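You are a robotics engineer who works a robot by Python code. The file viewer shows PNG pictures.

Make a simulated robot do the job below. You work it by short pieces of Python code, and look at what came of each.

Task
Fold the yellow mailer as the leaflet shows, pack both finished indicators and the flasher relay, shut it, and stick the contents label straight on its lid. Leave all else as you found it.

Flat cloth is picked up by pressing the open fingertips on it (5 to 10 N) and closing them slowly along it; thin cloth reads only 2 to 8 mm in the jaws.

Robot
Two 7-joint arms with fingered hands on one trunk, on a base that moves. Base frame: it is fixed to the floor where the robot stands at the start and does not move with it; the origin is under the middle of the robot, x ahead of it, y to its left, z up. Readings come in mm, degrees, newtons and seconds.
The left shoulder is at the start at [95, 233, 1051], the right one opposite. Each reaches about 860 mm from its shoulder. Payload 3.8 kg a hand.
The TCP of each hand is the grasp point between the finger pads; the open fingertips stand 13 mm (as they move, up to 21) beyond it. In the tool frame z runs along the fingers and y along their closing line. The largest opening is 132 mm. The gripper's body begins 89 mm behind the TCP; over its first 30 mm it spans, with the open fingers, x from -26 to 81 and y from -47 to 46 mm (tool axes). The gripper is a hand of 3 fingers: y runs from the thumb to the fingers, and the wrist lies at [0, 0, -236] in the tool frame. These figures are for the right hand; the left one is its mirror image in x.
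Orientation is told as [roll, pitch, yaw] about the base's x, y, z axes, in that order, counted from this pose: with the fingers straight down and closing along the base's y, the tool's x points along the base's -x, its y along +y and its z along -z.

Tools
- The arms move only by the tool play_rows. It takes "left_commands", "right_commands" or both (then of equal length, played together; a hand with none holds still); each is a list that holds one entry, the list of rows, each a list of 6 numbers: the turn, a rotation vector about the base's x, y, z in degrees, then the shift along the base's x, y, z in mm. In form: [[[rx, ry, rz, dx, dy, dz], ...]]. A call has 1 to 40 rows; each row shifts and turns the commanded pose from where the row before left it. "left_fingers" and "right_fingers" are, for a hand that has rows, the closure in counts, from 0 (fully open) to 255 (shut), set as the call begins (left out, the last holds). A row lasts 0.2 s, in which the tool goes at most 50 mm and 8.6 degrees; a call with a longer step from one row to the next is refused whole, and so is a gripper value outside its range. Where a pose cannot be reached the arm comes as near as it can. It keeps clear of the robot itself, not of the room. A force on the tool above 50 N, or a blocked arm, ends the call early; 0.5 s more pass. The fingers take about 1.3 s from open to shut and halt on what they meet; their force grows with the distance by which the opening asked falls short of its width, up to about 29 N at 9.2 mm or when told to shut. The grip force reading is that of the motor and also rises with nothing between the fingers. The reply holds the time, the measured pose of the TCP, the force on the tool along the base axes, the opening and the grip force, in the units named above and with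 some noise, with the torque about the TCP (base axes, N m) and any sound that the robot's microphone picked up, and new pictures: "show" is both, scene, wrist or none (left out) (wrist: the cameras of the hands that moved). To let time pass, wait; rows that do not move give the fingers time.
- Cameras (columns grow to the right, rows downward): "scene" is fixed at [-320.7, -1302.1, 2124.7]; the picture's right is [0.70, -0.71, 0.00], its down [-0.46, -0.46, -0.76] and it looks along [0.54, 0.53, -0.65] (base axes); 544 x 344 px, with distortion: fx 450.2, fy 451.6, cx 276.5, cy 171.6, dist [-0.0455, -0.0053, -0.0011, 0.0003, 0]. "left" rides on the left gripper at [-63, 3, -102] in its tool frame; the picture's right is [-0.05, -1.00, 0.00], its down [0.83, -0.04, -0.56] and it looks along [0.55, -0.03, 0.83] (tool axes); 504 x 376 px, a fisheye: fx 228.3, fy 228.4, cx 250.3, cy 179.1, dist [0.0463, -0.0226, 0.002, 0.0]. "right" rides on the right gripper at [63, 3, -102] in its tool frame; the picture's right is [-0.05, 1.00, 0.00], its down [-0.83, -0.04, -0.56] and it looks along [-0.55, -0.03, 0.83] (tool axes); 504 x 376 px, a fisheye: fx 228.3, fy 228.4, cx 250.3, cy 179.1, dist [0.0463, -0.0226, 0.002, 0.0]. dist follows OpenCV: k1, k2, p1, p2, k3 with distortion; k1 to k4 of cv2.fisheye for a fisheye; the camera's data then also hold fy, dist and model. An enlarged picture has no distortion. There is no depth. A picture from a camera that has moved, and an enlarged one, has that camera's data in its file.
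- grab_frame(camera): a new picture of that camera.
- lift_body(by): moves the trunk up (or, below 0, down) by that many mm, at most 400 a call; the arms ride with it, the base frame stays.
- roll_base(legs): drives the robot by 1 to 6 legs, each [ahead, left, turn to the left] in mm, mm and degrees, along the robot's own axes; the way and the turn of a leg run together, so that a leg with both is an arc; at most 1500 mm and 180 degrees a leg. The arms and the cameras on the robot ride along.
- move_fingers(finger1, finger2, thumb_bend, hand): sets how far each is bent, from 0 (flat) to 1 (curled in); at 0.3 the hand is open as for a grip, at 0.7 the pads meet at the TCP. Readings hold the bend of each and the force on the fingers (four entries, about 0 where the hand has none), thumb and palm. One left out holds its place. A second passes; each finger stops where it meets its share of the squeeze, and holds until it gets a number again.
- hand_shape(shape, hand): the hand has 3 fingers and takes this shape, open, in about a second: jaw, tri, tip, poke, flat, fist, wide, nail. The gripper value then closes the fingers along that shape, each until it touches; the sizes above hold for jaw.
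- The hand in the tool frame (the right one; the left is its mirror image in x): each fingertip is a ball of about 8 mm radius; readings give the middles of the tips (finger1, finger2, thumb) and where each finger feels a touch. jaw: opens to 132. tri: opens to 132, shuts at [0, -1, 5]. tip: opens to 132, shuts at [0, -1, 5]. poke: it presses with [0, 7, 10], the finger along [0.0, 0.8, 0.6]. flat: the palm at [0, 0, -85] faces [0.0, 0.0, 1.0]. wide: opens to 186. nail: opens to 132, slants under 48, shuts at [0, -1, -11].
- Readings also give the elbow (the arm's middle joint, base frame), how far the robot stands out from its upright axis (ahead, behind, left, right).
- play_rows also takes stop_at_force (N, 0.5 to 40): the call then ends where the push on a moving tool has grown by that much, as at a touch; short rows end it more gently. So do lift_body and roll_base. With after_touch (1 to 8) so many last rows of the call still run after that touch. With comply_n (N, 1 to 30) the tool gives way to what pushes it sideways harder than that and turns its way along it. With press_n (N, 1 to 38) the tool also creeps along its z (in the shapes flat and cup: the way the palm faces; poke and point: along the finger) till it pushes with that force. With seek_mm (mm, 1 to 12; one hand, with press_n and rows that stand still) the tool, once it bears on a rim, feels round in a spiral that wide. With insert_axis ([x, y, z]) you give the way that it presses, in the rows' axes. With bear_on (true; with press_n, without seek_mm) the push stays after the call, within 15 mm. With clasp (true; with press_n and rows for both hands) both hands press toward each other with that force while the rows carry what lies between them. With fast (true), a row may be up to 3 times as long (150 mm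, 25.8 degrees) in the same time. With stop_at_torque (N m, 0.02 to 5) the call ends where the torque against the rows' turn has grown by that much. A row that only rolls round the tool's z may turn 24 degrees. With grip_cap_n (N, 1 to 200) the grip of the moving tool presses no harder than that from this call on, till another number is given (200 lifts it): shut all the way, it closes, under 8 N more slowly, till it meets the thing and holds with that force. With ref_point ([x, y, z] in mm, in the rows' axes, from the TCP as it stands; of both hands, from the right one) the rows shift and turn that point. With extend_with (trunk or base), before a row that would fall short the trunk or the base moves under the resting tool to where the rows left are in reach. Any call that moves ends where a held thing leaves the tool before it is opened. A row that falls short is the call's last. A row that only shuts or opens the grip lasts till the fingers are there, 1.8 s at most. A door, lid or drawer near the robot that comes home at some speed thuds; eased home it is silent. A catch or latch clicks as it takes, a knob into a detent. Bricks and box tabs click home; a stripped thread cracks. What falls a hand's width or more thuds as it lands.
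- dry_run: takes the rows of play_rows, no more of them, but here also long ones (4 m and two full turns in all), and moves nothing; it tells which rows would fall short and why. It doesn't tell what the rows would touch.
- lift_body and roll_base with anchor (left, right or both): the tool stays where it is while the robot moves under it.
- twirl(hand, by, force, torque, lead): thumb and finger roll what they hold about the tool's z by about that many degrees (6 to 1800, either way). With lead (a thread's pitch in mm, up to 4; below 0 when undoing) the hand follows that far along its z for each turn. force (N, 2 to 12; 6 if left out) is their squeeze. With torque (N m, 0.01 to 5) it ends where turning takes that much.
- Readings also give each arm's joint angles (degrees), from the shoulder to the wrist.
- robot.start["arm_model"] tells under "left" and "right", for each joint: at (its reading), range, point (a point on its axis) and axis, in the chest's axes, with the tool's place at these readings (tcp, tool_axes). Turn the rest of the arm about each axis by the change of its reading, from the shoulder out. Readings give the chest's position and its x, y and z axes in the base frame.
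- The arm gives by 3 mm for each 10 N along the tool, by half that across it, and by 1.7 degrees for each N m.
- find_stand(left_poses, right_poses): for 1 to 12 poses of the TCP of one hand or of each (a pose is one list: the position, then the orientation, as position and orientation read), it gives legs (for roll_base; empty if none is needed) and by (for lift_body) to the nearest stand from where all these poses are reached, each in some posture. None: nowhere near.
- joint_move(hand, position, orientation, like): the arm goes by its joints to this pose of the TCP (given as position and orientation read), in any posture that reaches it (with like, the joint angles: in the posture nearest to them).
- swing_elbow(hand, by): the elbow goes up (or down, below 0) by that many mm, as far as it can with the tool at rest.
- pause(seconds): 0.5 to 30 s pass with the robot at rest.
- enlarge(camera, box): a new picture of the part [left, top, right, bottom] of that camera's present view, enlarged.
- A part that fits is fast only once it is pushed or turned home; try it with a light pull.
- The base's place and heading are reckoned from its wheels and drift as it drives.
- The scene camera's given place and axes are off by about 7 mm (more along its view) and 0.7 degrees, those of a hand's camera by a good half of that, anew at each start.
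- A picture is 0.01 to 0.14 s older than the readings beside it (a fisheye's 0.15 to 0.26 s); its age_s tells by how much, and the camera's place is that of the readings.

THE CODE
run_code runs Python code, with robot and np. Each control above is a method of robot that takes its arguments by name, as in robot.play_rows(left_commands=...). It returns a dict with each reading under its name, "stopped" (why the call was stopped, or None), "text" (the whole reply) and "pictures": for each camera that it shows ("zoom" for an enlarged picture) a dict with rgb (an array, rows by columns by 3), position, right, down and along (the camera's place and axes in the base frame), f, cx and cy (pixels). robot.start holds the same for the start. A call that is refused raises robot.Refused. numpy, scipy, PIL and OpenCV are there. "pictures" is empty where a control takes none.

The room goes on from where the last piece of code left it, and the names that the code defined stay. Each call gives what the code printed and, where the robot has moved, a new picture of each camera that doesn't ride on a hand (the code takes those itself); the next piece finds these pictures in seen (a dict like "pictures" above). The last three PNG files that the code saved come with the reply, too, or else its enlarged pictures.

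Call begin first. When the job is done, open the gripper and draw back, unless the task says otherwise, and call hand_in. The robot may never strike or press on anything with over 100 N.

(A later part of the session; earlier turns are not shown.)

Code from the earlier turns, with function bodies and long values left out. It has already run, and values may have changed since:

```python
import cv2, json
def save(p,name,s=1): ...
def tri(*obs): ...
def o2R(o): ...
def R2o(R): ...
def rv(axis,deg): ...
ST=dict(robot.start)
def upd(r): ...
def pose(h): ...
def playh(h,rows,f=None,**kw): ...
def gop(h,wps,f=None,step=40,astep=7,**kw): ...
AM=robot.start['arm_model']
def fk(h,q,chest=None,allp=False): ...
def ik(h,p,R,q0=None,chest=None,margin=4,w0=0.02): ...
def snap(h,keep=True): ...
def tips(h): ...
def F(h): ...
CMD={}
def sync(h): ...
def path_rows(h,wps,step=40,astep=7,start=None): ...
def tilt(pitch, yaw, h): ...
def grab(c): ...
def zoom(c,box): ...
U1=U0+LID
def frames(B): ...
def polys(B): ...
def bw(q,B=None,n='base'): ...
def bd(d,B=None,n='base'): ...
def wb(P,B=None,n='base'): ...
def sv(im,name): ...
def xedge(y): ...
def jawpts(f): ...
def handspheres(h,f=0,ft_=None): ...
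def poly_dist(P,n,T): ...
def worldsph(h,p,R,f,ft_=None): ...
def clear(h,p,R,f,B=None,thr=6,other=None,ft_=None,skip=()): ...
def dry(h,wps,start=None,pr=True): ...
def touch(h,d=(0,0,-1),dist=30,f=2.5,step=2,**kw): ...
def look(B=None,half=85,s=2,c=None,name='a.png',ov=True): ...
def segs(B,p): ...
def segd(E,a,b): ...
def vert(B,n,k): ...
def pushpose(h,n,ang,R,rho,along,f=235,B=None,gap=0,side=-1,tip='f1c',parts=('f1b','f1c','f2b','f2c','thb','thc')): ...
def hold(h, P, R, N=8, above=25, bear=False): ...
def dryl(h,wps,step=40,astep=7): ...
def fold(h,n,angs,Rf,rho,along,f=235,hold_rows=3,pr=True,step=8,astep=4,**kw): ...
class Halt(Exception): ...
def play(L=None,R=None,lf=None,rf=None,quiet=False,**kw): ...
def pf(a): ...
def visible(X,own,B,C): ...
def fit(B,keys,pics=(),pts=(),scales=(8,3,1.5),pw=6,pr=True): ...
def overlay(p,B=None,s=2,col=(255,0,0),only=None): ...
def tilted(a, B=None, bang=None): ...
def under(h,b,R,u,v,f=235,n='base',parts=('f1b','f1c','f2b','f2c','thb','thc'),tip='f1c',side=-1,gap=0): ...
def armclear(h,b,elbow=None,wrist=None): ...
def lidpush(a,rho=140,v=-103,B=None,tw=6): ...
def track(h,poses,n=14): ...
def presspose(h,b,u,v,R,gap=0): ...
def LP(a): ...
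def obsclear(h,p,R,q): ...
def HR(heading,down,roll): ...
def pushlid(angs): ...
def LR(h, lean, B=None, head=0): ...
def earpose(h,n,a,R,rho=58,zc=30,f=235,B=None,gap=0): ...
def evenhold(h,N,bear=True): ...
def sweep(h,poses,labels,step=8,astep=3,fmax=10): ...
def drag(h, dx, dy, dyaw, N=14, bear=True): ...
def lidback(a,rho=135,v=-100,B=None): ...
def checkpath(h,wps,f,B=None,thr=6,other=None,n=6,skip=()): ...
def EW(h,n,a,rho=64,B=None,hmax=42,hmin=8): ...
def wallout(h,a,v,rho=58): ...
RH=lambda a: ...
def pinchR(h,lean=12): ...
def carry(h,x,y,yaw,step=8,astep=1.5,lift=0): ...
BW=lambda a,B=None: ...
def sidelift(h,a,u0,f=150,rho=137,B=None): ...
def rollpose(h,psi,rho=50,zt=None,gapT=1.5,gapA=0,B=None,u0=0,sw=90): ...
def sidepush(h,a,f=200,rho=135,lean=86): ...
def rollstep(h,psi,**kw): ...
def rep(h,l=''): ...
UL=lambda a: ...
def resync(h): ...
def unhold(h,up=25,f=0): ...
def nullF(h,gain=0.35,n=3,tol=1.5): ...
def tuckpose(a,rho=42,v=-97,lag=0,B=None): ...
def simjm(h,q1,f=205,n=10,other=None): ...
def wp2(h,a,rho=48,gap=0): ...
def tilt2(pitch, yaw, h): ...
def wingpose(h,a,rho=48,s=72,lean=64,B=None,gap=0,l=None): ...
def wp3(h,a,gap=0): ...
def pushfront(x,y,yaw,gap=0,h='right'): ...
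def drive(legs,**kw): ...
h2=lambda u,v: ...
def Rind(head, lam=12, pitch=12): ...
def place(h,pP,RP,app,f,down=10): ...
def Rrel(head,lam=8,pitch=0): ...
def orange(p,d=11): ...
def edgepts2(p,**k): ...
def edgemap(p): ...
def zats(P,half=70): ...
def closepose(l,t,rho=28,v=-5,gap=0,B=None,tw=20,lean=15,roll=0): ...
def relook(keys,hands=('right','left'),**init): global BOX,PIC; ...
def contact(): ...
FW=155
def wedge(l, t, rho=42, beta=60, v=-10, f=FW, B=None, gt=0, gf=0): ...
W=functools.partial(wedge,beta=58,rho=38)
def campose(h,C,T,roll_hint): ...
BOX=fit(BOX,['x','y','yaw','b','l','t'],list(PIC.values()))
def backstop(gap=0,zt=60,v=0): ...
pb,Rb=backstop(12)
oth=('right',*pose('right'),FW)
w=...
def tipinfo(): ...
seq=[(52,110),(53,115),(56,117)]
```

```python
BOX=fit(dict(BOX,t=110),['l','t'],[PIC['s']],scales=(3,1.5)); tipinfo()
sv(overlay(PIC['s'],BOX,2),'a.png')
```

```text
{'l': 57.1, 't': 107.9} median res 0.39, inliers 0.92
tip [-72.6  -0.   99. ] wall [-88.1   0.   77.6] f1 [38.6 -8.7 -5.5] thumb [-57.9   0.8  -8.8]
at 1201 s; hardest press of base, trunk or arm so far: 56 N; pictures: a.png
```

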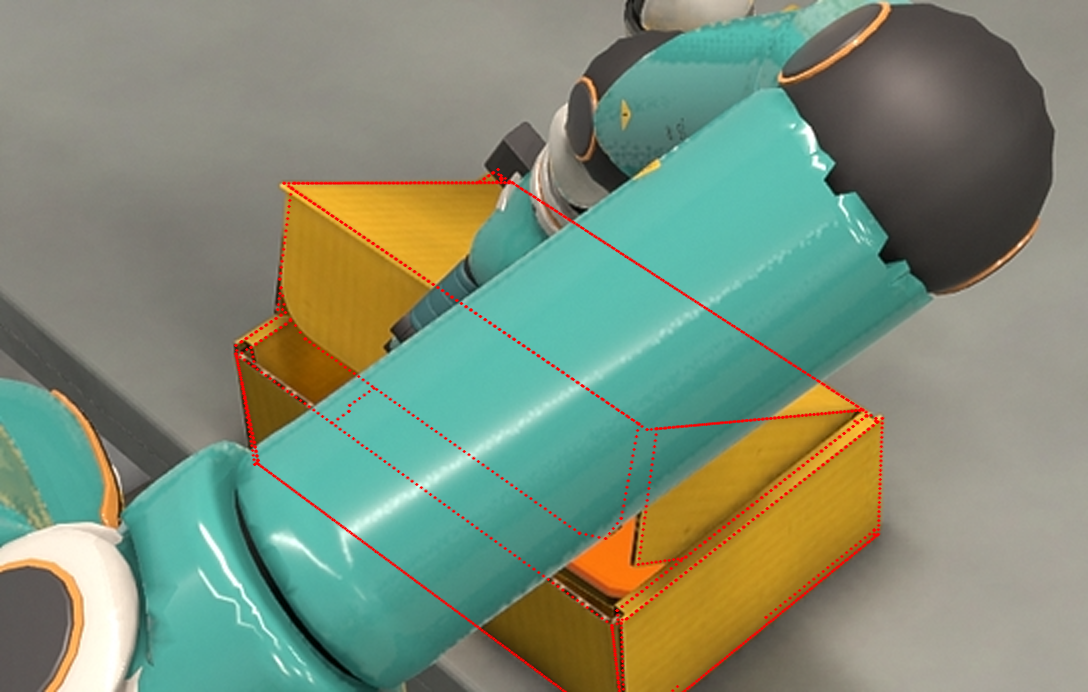

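```python
seq=[(59,115),(62,113),(65,112),(68,111)]
print(clear('right',*W(68,111)[:2],FW,dict(BOX,l=69,t=103),thr=10))
if dry('right',[W(l,t)[:2] for l,t in seq]):
    sweep('right',[W(l,t)[:2] for l,t in seq],seq,step=4,fmax=8)
    zs=zats(bw((0,0,100)),65); BOX=fit(dict(BOX,l=69,t=103),['l','t'],[zs],scales=(3,1.5)); tipinfo()
    sv(overlay(zs,BOX,2),'a.png'); z2=zats(bw((-80,90,95)),22); save(z2,'b.png',2)
```

```text
l/thc:2.1 t/f1b:9.5 t/f1c:-5.2 t/f2c:0.1
every row is in reach
(59, 115) F [-4.   0.5  2.2] [4.3, 0.0, 0.1, 0.1, 0.0, 0.0] other [ 597.9 -347.5  867.4] [ 4.7 -0.2 -0.5]
(62, 113) F [-2.7  0.2  2.2] [2.9, 0.1, 0.1, 0.0, 0.0, 0.0] other [ 597.4 -346.8  866.9] [4.3 0.2 0.3]
(65, 112) F [-2.8 -0.3  1.6] [2.9, 0.0, 0.1, 0.1, 0.3, 0.0] other [ 597.  -347.2  867.3] [ 3.6 -0.1  1.2]
(68, 111) F [-2.5  0.6  1.6] [2.9, 0.0, 0.1, 0.0, 0.2, 0.0] other [ 595.7 -347.4  868.3] [ 3.3  0.1 -0.1]
{'l': 59.6, 't': 76.0} median res 0.74, inliers 0.76
tip [-107.7    0.   111.1] wall [-88.1   0.   77.6] f1 [ 58.2 -10.6  27.6] thumb [-55.3  -1.2   7.6]
at 1206 s; hardest press of base, trunk or arm so far: 56 N; pictures: scene, a.png, b.png
```

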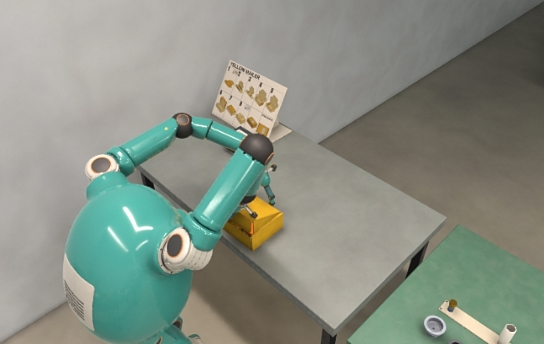

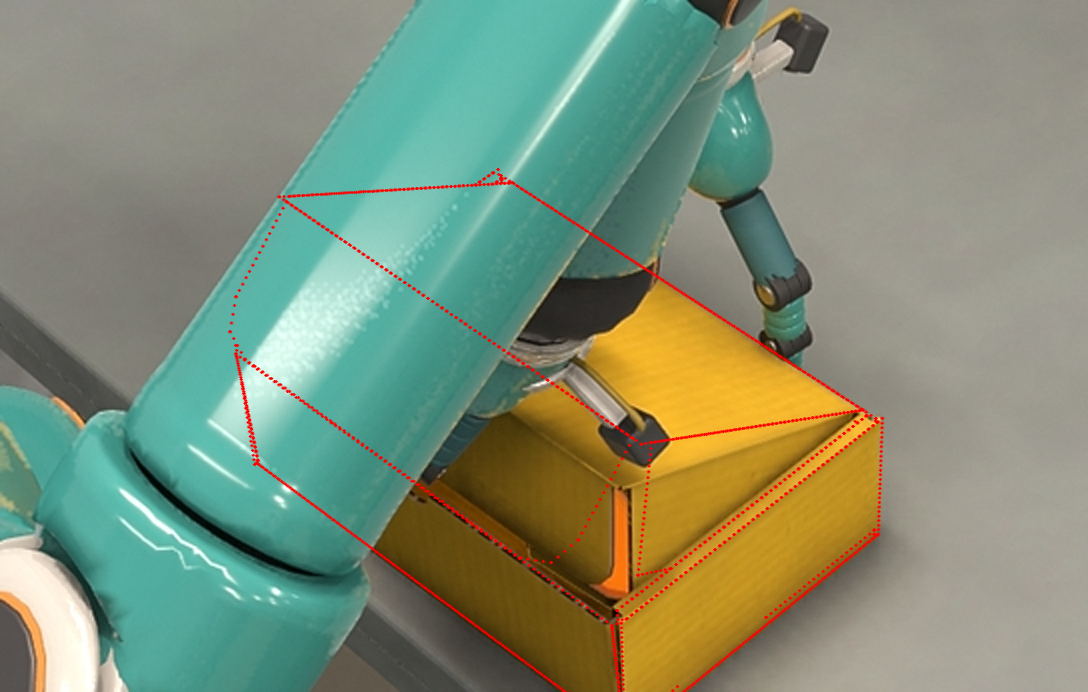

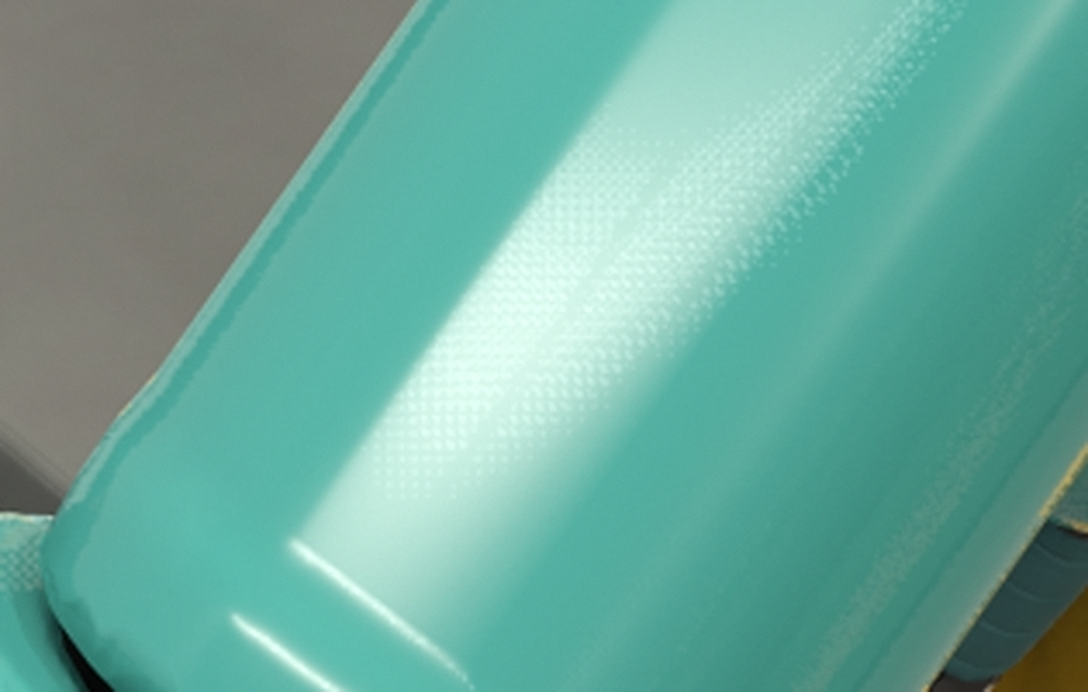

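```python
BOX.update(l=69,t=104); tipinfo(); sv(overlay(zs,BOX,2),'c.png')
path=[(69,106,36,0),(70,101,32,0),(71,98,28,2),(72,97,25,7)]
ws=[]
for l,t,rho,gt in path:
    p,R,b,r=wedge(l,t,rho=rho,beta=58,gt=gt); ws.append((p,R))
    Tb=frames(b)['base']; J=jawpts(FW)
    print(l,t,r,Tb[0].T@(p+R@np.array([12,*J[0][2]])-Tb[1]),clear('right',p,R,FW,dict(b,t=min(t,99)),thr=8,other=('left',*pose('left'),50)))
if dry('right',ws):
    sweep('right',ws,path,step=4,fmax=8)
    zs=zats(bw((0,-40,80)),45); BOX.update(l=72,t=98); sv(overlay(zs,BOX,2),'a.png'); tipinfo()
```

```text
tip [-78.5   0.   66.7] wall [-88.1   0.   77.6] f1 [ 37.4 -10.6  -4.8] thumb [-55.5  -1.2 -10.4]
69 106 51.19363602841168 [-81.9 -10.  102.5] l/thc:0.2 t/f1c:-4.3 t/f2c:1.7
70 101 50.59081718024538 [-84.7 -10.  104.7] l/thc:0.2 t/f1c:-0.9 t/f2c:4.1
71 98 49.17752696580224 [-87.9 -10.  106.8] l/thc:0.2 t/f1c:2.2 t/f2c:6.6
72 97 44.96598587419116 [-93.2 -10.  108. ] l/thc:0.2 t/f1c:7.2
every row is in reach
(69, 106, 36, 0) F [-1.3 -0.6  1.7] [2.4, 0.0, 0.0, 0.0, 1.9, 0.0] other [ 595.7 -347.6  868.7] [2.3 0.1 0.4]
(70, 101, 32, 0) F [ 0.1 -0.4  1.7] [2.2, 0.0, 0.0, 0.0, 3.6, 0.1] other [ 595.2 -347.5  868.6] [0.5 0.2 0.3]
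(71, 98, 28, 2) F [0.4 0.  1.2] [1.9, 0.0, 0.0, 0.0, 2.8, 0.0] other [ 595.3 -347.5  868.6] [ 0.3 -0.1 -0.5]
(72, 97, 25, 7) F [ 1.1 -0.4  2.4] [0.0, 0.0, 0.0, 0.1, 2.1, 0.0] other [ 595.2 -347.6  868.5] [0.3 0.  0.1]
tip [-85.1  -0.   59.2] wall [-88.1   0.   77.6] f1 [ 24.9  -9.8 -16.9] thumb [-44.   -0.2  -8.4]
at 1210 s; hardest press of base, trunk or arm so far: 56 N; pictures: scene, c.png, a.png
```

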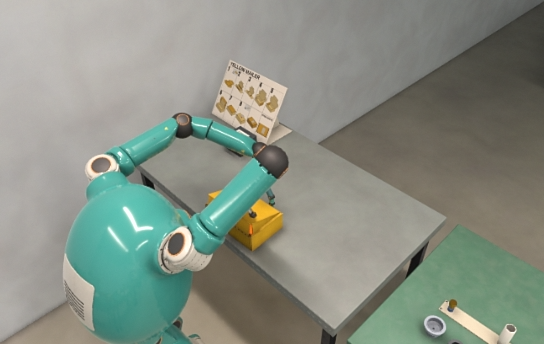

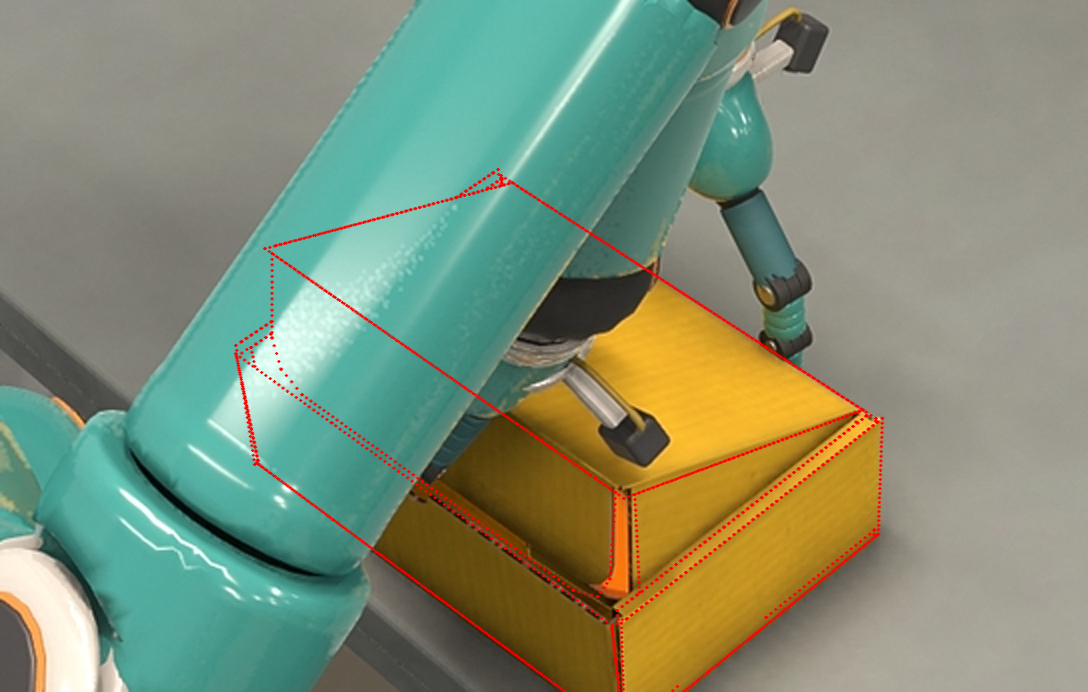

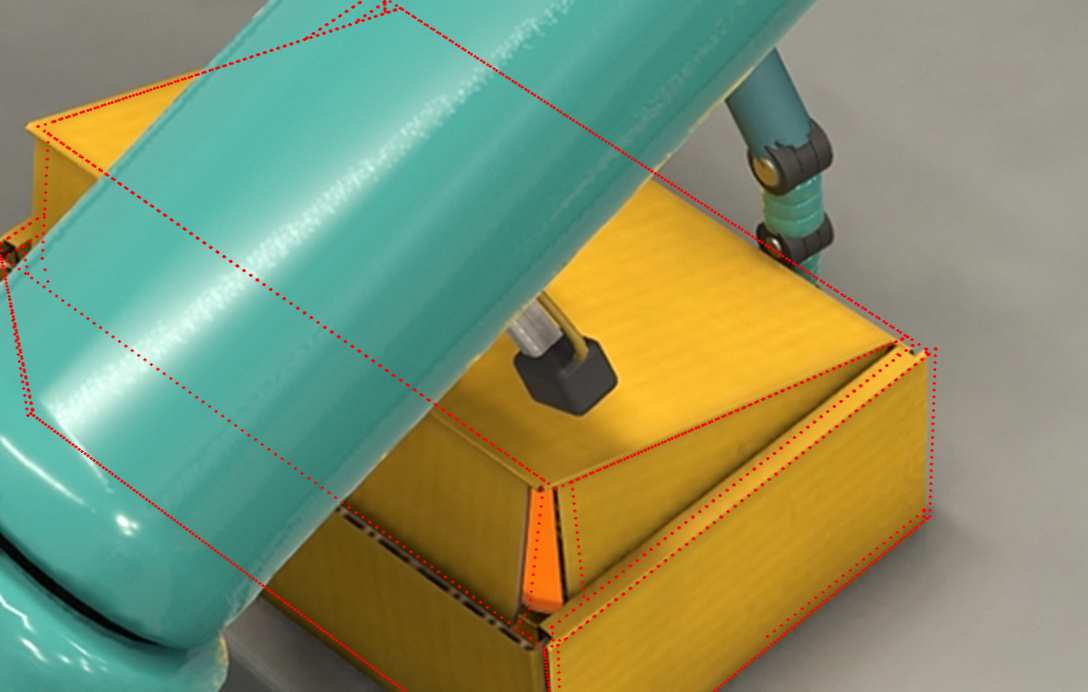

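```python
R0=CMD['right'][1]; J=jawpts(FW); tth=np.array([0,*J[1][2]]); V=bd((0,1,0))
def thumbpose(l,r=43,roll=0,gap=0):
    b=dict(BOX,l=l,t=np.interp(l,[72,90],[98,86])); R=rv(V,roll)@R0
    C=bw((U1-r,-10,0),b,'l')-bd((0,0,1),b,'l')*(9.2+gap)
    return C-R@tth,R,b
path=[(75,4),(78,8),(81,12),(84,16),(87,18),(89,19),(90.5,20)]
ws=[]
for l,ro in path:
    p,R,b=thumbpose(l,roll=ro); ws.append((p,R)); print(l,p,clear('right',p,R,FW,b,thr=10,other=('left',*pose('left'),50)))
if dry('right',ws):
    sweep('right',ws,path,step=4,fmax=8)
    zs=zats(bw((0,0,70)),50); BOX.update(l=90,t=86); sv(overlay(zs,BOX,2),'a.png'); save(zs,'b.png',2)
```

```text
75 [ 434.  -364.4  921.9] l/thc:0.2
78 [ 432.2 -364.5  918.2] l/thc:0.2
81 [ 430.9 -364.5  914.5] l/thc:0.2
84 [ 430.  -364.5  910.7] l/thc:0.2
87 [ 429.4 -364.5  905.5] l/thc:0.2
89 [ 429.  -364.5  901.9] l/thc:0.2
90.5 [ 429.  -364.5  899.3] l/thc:0.2
every row is in reach
(75, 4) F [0.8 0.1 2.2] [0.0, 0.0, 0.0, 0.0, 1.9, 0.0] other [ 595.3 -347.5  868.5] [-0.3 -0.1  0.1]
(78, 8) F [ 0.7 -0.2  2. ] [0.1, 0.0, 0.0, 0.0, 1.7, 0.1] other [ 595.2 -347.6  868.6] [-0.1 -0.4  0.3]
(81, 12) F [ 0.7 -0.5  1.4] [0.0, 0.0, 0.0, 0.0, 1.0, 0.0] other [ 595.3 -347.5  868.6] [-0.4 -0.2  0.2]
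(84, 16) F [ 0.  -0.2  1. ] [0.1, 0.0, 0.0, 0.1, 0.8, 0.1] other [ 595.2 -347.5  868.6] [ 0.1 -0.1  0. ]
(87, 18) F [ 0.4 -0.2  1.9] [0.0, 0.1, 0.0, 0.1, 1.9, 0.0] other [ 595.2 -347.6  868.6] [-0.2 -0.1  0.1]
(89, 19) F [ 0.2 -0.2  0.7] [0.0, 0.0, 0.1, 0.1, 0.0, 0.0] other [ 595.2 -347.5  868.5] [-0.1 -0.3  0. ]
(90.5, 20) F [-0.  -0.2  1.8] [0.0, 0.0, 0.0, 0.0, 1.4, 0.0] other [ 595.2 -347.5  868.6] [-0.  -0.1  0. ]
at 1217 s; hardest press of base, trunk or arm so far: 56 N; pictures: scene, a.png, b.png
```

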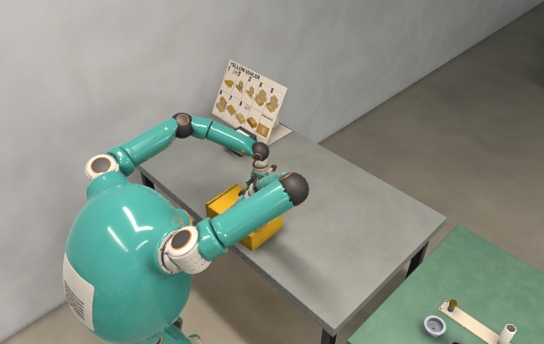

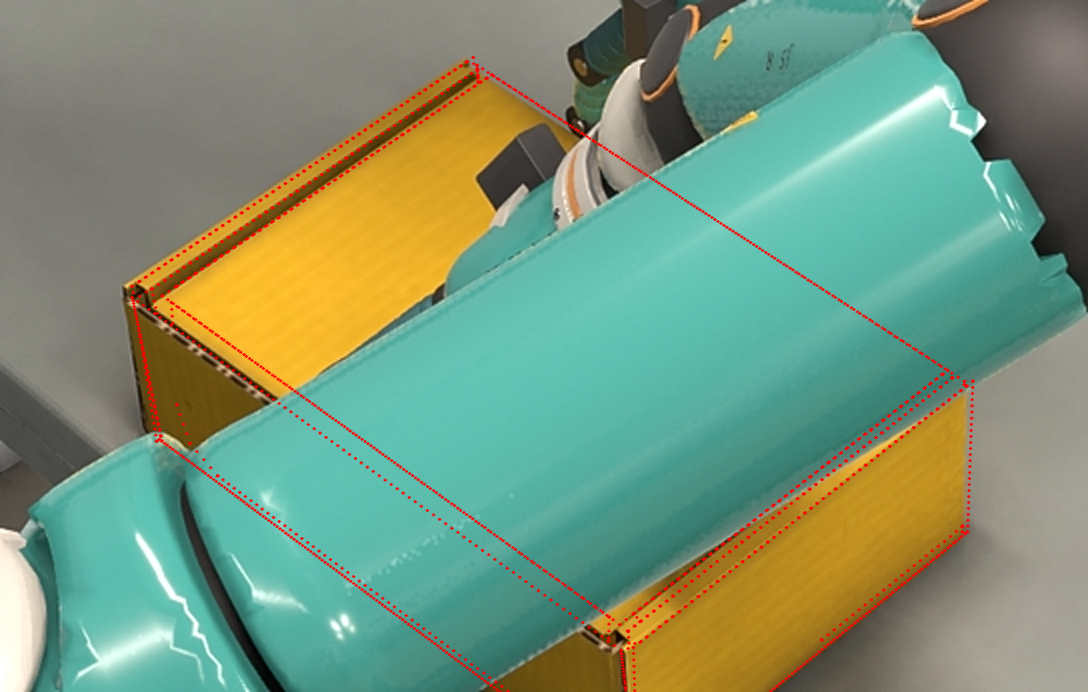

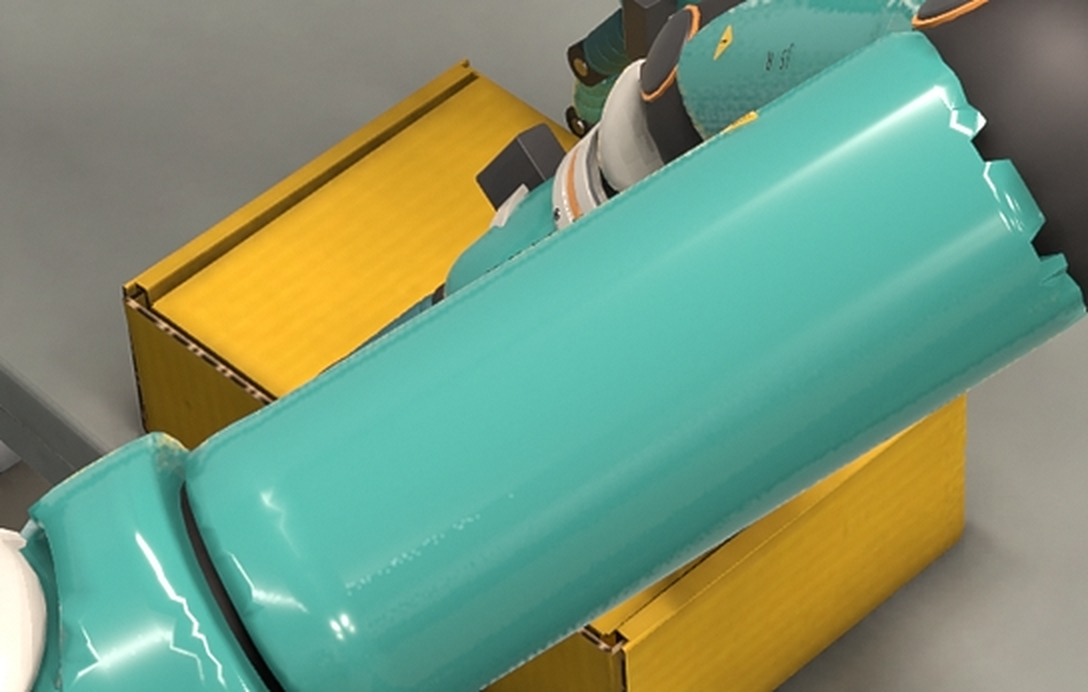

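```python
z0=pose('right')[0][2]
r=touch('right',dist=9,f=4,step=1)
print(z0-pose('right')[0][2],F('right'),tips('right')[2],r.get('heard'))
upd(robot.pause(seconds=1))
p,R=pose('right'); sync('right')
gop('right',[(p+(0,0,8),R),(p+(0,0,50),R)],step=6); resync('right')
pl,Rl=CMD['left']
gop('left',[(pl+(14,0,0),Rl),(pl+(14,0,90),Rl),(np.array([560,-150,1000.]),Rl)],step=20)
w=[(np.array([430,-560,990.]),LR('right',45,head=-40)),(np.array([440,-600,930.]),LR('right',68,head=0))]
if dry('right',w): gop('right',w,f=50)
upd(robot.pause(seconds=2))
zs=zats(bw((0,0,60)),50); pr=snap('right',False)
BOX=fit(dict(BOX,x=498,b=91,l=89),['x','y','yaw','l','b'],[zs,pr],scales=(3,1.5))
sv(overlay(zs,BOX,2),'a.png'); save(zs,'b.png',2); sv(overlay(pr,BOX,2),'c.png')
```

```text
touch: stopped in row 4 (right hand):
R p [ 429.7 -364.8  900.4] err [0. 0. 0.] o [ 14.  -31.7  84.1] F [-1.2 -0.2  2. ] w 51.9 ff [0.0, 0.0, 0.0, 0.1, 2.1, 0.0] q [125, 53, -121, 112, -33, 29, 39]
0.20000000000004547 [-1.2 -0.2  2. ] [ 463.4 -361.4  889.5] None
R p [ 428.7 -363.4  948.6] err [-1.   1.3 -1.8] o [ 14.2 -31.4  83.7] F [ 0.1 -0.2 -0.8] w 51.8 ff [0.1, 0.0, 0.1, 0.1, 0.1, 0.1] q [130, 56, -120, 113, -31, 34, 41]
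L p [ 559.9 -149.8 1001.8] err [-0.1  0.2  1.8] o [-0.1  0.  -4.3] F [ 0.1 -0.3  0.4] w 105.9 ff [0.1, 0.0, 0.1, 0.1, 0.1, 0.0] q [121, 65, -100, 94, -68, 78, -45]
every row is in reach
R p [ 441.7 -601.7  930. ] err [ 1.7 -1.7 -0. ] o [68.2  0.4  1.4] F [ 0.3 -0.1  0.3] w 105.3 ff [0.0, 0.0, 0.1, 0.1, 0.0, 0.0] q [31, 82, -28, 99, -29, 67, 85]
{'x': 497.4, 'y': -349.2, 'yaw': 1.0, 'l': 90.2, 'b': 90.4} median res 0.58, inliers 0.92
at 1236 s; hardest press of base, trunk or arm so far: 56 N; pictures: scene, a.png, b.png, c.png
```

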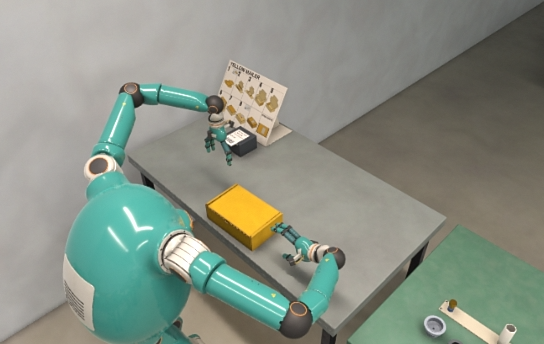

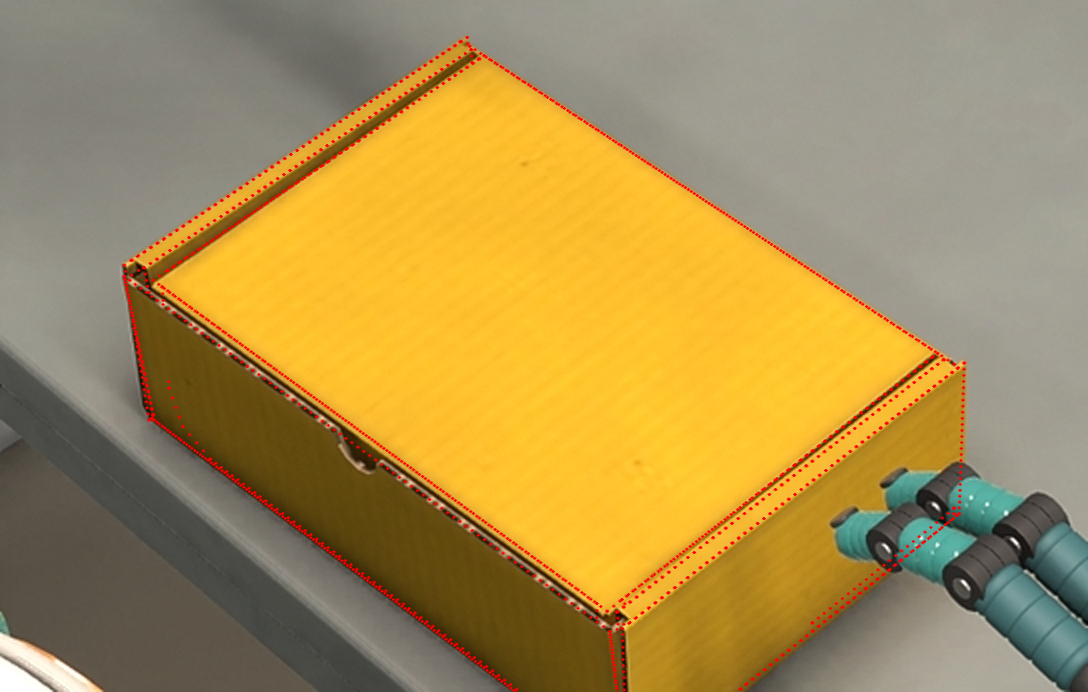

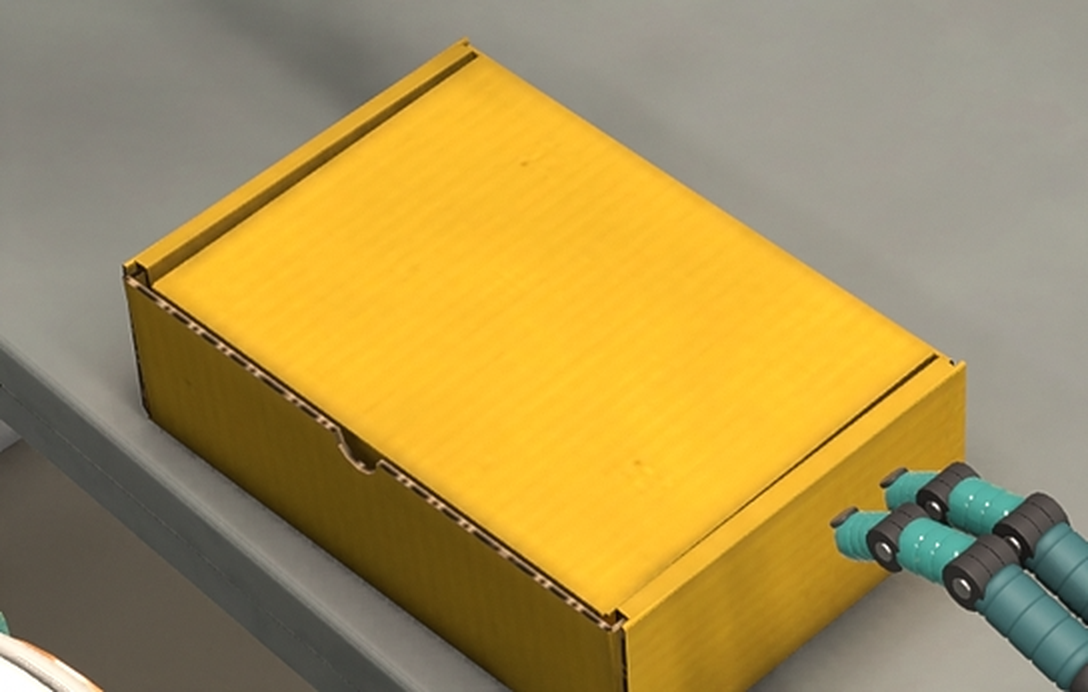

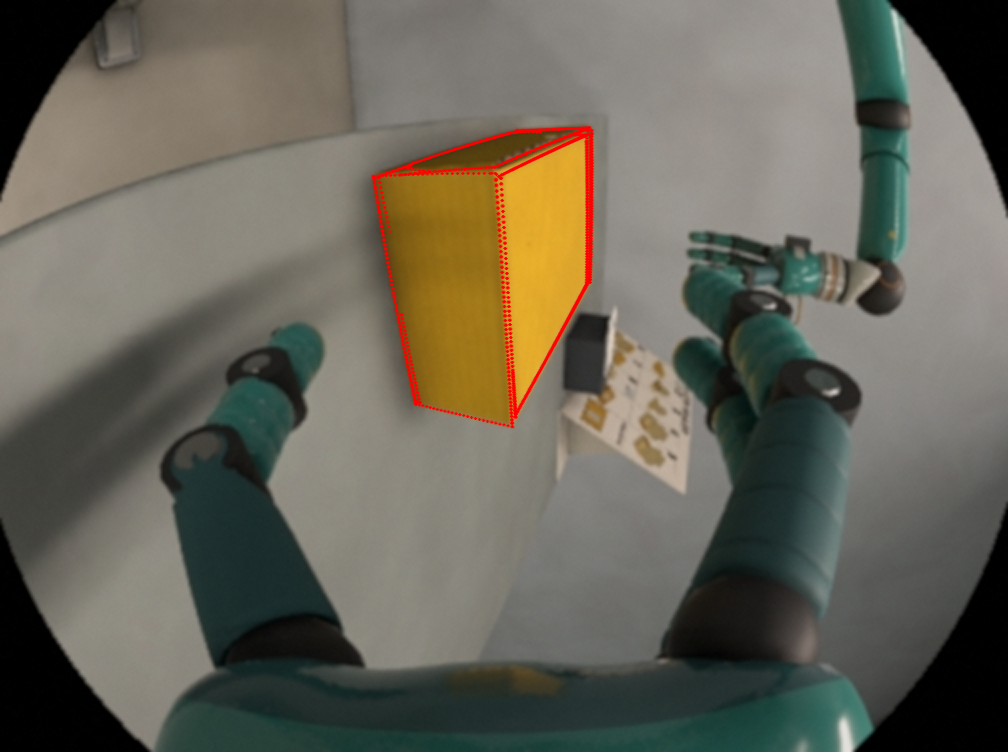

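```python
w=[(np.array([500,-100,1010.]),tilt(10,0,'left'))]
gop('left',w)
zd=zats(np.array([815,35,850.]),26); save(zd,'a.png',2)
zf=zoom('scene',[250,118,276,140]); save(zf,'b.png',2)
w=[(np.array([690,20,960.]),tilt(50,5,'left'))]
if dry('left',w):
    gop('left',w,f=0); upd(robot.pause(seconds=0.7))
    pd1=snap('left',False); save(pd1,'c.png',2); print(ST['left_elbow'])
```

```text
L p [ 499.7 -101.6 1010.2] err [-0.3 -1.6  0.2] o [ -0.2 -10.2  -0.1] F [-0.1 -0.8  1.2] w 105.9 ff [0.0, 0.0, 0.1, 0.0, 0.1, 0.0] q [126, 84, -102, 119, -79, 73, -32]
every row is in reach
L p [690.4  18.2 963.2] err [ 0.4 -1.8  3.2] o [  0.  -50.    4.8] F [ 1.   0.6 -0.2] w 131.7 ff [0.0, 0.0, 0.1, 0.0, 0.1, 0.1] q [108, 85, -106, 105, -136, 38, -10]
[276.0, 148.8, 1236.1]
at 1240 s; hardest press of base, trunk or arm so far: 56 N; pictures: scene, a.png, b.png, c.png
```

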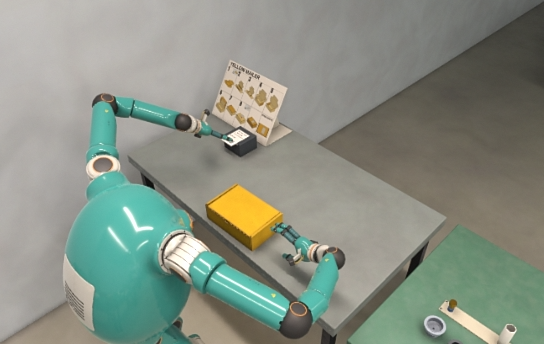

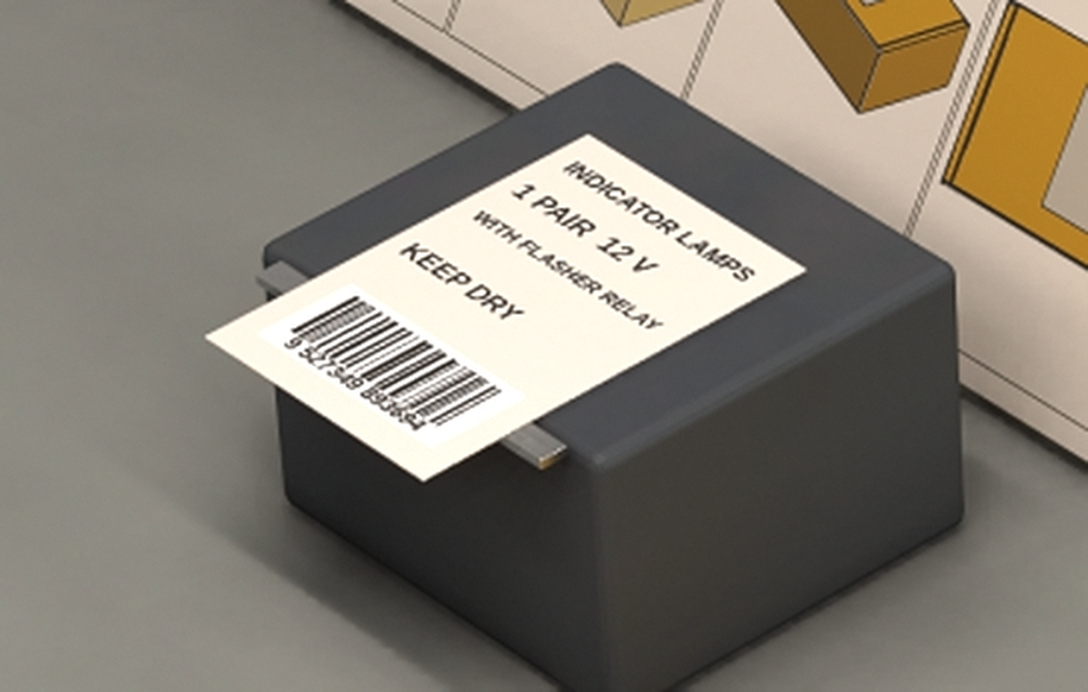

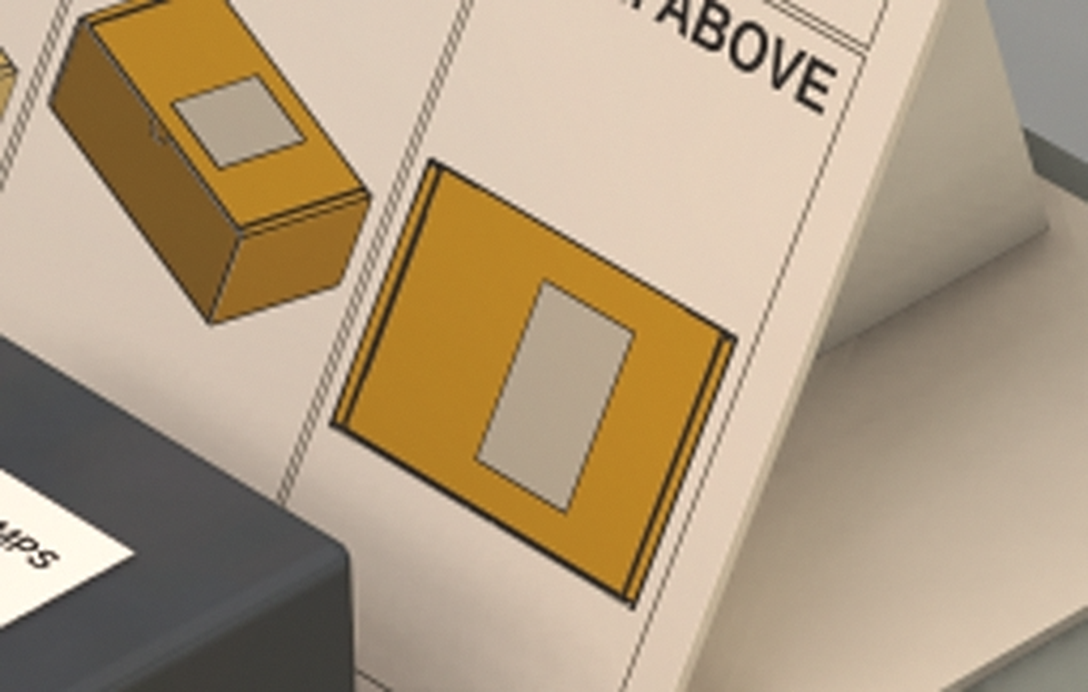

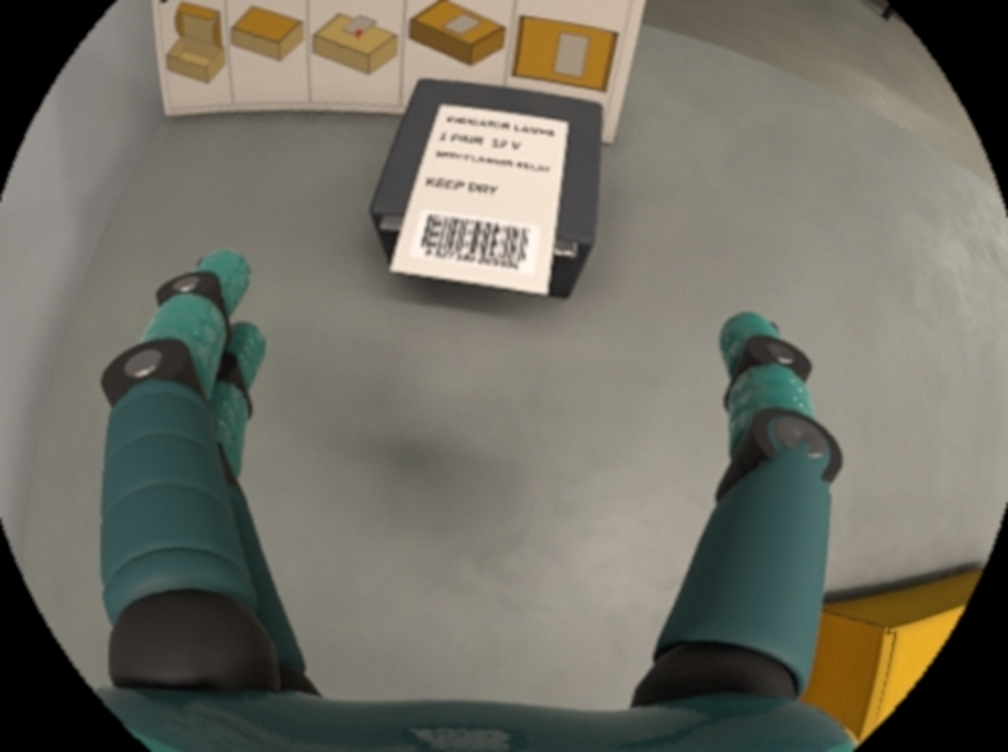

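```python
Hm=cv2.getPerspectiveTransform(np.float32([(431,158),(737,338),(634,607),(331,423)]),np.float32([(85.3,128),(85.3,-128),(-85.3,-128),(-85.3,128)]))
Lq=cv2.perspectiveTransform(np.float32([[(545,279),(634,333),(567,514),(476,458)]]),Hm)[0]; print(Lq,Lq.mean(0))
zl1=zoom('left',[180,30,310,160]); save(zl1,'a.png',2)
LC=[]
for a,b in (((205,336),(391,270)),((424,482),(548,293)),((807,269),(568,122)),((588,134),(440,104))):
    X,e=tri((zd,h2(*a)),(pd1,h2(*b))); print(X,np.round(e,1)); LC.append(X)
LC=np.array(LC); print([np.linalg.norm(LC[i]-LC[i-1]).round(1) for i in range(4)])
d=(LC[2]+LC[3]-LC[0]-LC[1]); print(np.degrees(np.arctan2(d[1],d[0])))
```

```text
[[ 57.2  17.5]
 [ 56.5 -57.2]
 [-58.2 -58.6]
 [-57.6  18.2]] [ -0.5 -20. ]
[743.3  71.  876.5] [1.6 1.6]
[741.6  -4.6 875.8] [1.6 1.6]
[853.5  -8.2 877.5] [0.9 0.9]
[855.1  67.  878.3] [1.2 1.2]
[np.float64(111.9), np.float64(75.7), np.float64(112.0), np.float64(75.2)]
-1.9120630509148258
at 1240 s; hardest press of base, trunk or arm so far: 56 N; pictures: a.png
```

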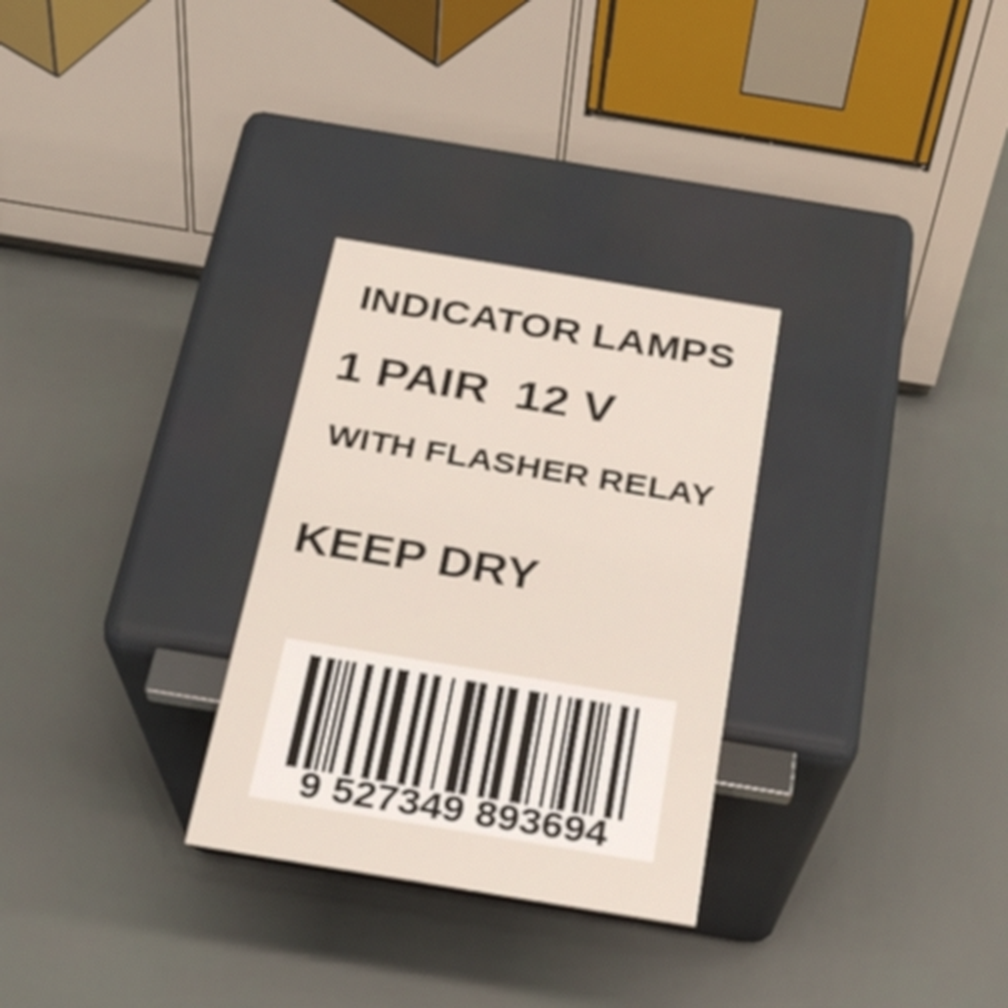

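```python
print('plate',tri((zd,h2(541,462)),(zl1,h2(793,793))),tri((zd,h2(256,276)),(zl1,h2(146,690))))
print('body',tri((zd,h2(598,466)),(zl1,h2(852,750))))
LY=-1.9; LF=(LC[0]+LC[1])/2; LF[2]=876.7
def Rlab(head,pitch):
    z=rv((0,0,1),head)@np.array([np.cos(np.radians(pitch)),0,-np.sin(np.radians(pitch))])
    y=rv((0,0,1),head)@np.array([np.sin(np.radians(pitch)),0,np.cos(np.radians(pitch))])
    return np.stack([np.cross(y,z),y,z],1)
RL=Rlab(LY,0); gL=LF+RL[:,2]*7+(0,0,0.5)
print(gL,R2o(RL),clear('left',gL,RL,200,thr=25))
w=[(np.array([660,30,930.]),Rlab(LY,30)),(gL-RL[:,2]*50+(0,0,5),RL),(gL,RL)]
q=None
for p,R in w:
    q,e,a=ik('left',p,R,q0=q,w0=0.01); print(np.round(q),round(e,1),fk('left',q,allp=True)[2][3])
dry('left',w)
```

```text
plate (array([764.6, -17.3, 875.5]), [1.36996962633443, 1.3699696263344854]) (array([767.1,  81.4, 875.9]), [1.5438786555382047, 1.543878655538333])
body (array([773.7, -25.9, 874.1]), [1.5608318523869205, 1.5608318523866878])
[749.5  32.9 877.2] [ 90.    0.  -91.9] table/tha:15.2 table/thb:16.2
[  58.   89.  -59.  111. -160.   35.  -99.] 0.0 [ 218.7  189.5 1148.9]
[  24.   33.    3.   89. -160.    7. -168.] 1.6 [164.7  55.4 873.4]
[  33.   33.   -1.   76. -160.    3. -168.] 1.0 [214.6  46.1 887.1]
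every row is in reach
at 1240 s; hardest press of base, trunk or arm so far: 56 N; pictures: scene
```

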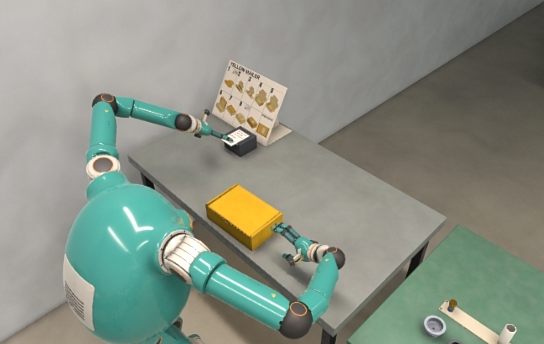

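```python
gop('right',[(np.array([430,-680,1000.]),LR('right',55)),(np.array([380,-760,1030.]),LR('right',30))],f=150)
gop('left',[(np.array([600,-40,1000.]),tilt(50,0,'left'))])
drive([[0,120,0]]); upd(robot.pause(seconds=1.5)); sync('left'); sync('right')
RL=Rlab(LY-20,0); ex=rv((0,0,1),LY)@np.array([1,0,0.])
gL=LF+ex*11.5-RL[:,2]*3.5+(0,0,0.5)
res=track('left',[(gL-ex*60,RL),(gL,RL),(gL+(0,0,40),RL),(gL+(-150,-50,100),RL)],n=20)
print(ST['left_joint angles'],AM['left']['range'])
```

```text
R p [ 382.1 -763.4 1028.2] err [ 2.1 -3.4 -1.8] o [30.3  0.4  0.8] F [0.2 1.  0.7] w 53.6 ff [0.1, 0.0, 0.0, 0.0, 0.1, 0.0] q [26, 132, -32, 104, -19, 70, 74]
L p [ 601.9  -40.1 1001.4] err [ 1.9 -0.1  1.4] o [  0.4 -50.3  -0.4] F [-0.9 -0.7 -0.4] w 131.7 ff [0.0, 0.0, 0.1, 0.0, 0.0, 0.0] q [111, 95, -102, 128, -138, 50, -8]
base [45.7, -227.8, -0.9] None
L p [ 602.6   74.9 1002.5] err [0. 0. 0.] o [  0.2 -50.   -0.7] F [ 0.  -0.3  0. ] w 131.7 ff [0.0, 0.0, 0.1, 0.0, 0.1, 0.0] q [111, 95, -102, 128, -137, 50, -8]
R p [ 380.2 -647.9 1028.6] err [0. 0. 0.] o [30.4  0.4  0.5] F [ 0.  -0.2 -0.1] w 54.4 ff [0.0, 0.1, 0.0, 0.0, 0.1, 0.0] q [26, 132, -32, 104, -19, 70, 74]
elbows [234.2, 287.4, 1248.9] [105.9, -725.5, 1344.0]
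0.0 20 [ 27.  43. -17.  91.  20.   2.  24.] [ 16.  41.  -7. 124.  12. -23.  29.] [187.2 212.2 908. ]
0.0 20 [ 26.  42. -15.  90. -25.   2.  67.] [ 20.  56. -19. 124. -18. -24.  69.] [185.3 207.4 903.3]
0.0 20 [ 28.  47. -21.  91.  71.   5. -24.] [ 16.  27.   2. 124.  34. -29.  -3.] [193.1 224.3 921.5]
0.0 20 [ 25.  21.   8.  90.  84. -24. -62.] [ 19.   5.  16. 124.  47. -46. -33.] [173.8 118.4 849.1]
0.0 20 [ 26.  41. -14.  90. -38.   2.  79.] [ 22.  60. -23. 124. -25. -26.  80.] [184.6 205.5 901.5]
0.0 20 [ 27.  43. -17.  91.  22.   2.  22.] [ 16.  40.  -7. 124.  13. -24.  27.] [187.3 212.4 908.3]
[110.7, 94.6, -101.9, 127.7, -137.4, 49.6, -8.0] [[-66.0, 170.0], [-23.0, 147.0], [-147.0, 147.0], [2.0, 144.0], [-164.0, 164.0], [-115.0, 115.0], [-172.0, 172.0]]
at 1246 s; hardest press of base, trunk or arm so far: 56 N; pictures: scene
```

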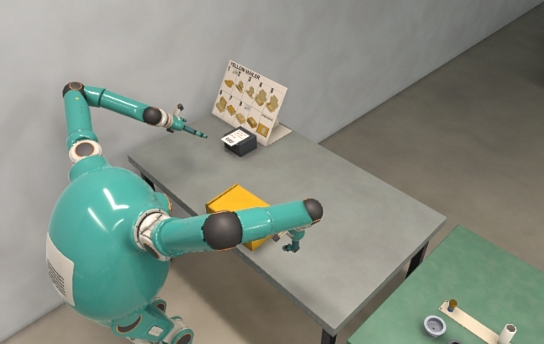

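```python
P0=np.array([610,70,1010.])
Rb_=tilt(40,-10,'left'); zz=Rb_[:,2]
print(Rlab(-10,40).round(2), (rv(zz,90)@Rb_).round(2))
w=[(P0,rv(zz,a)@Rb_) for a in (-60,-135,-200,-270)]+[(np.array([630,60,960.]),Rlab(LY-20,15)),(gL-ex*60+(0,0,8),RL)]
if dry('left',w+[(gL,RL)]):
    for x in w[:-1]:
        gop('left',[x],f=195,astep=8); print(ST['left_elbow'])
        assert ST['left_elbow'][1]<420
```

```text
[[ 0.2  0.6  0.8]
 [ 1.  -0.1 -0.1]
 [ 0.   0.8 -0.6]] [[ 0.2  0.8  0.6]
 [ 1.  -0.1 -0.1]
 [ 0.   0.6 -0.8]]
left hand would fall short: row 4 (row 4: joint 6, 7 at its end (1 is at the shoulder); short by 2.0 mm and 8.0 degrees; another posture of the arm reaches the last pose; with extend_with the robot looks for a place from which the rows are in reach)
at 1246 s; hardest press of base, trunk or arm so far: 56 N; pictures: scene
```

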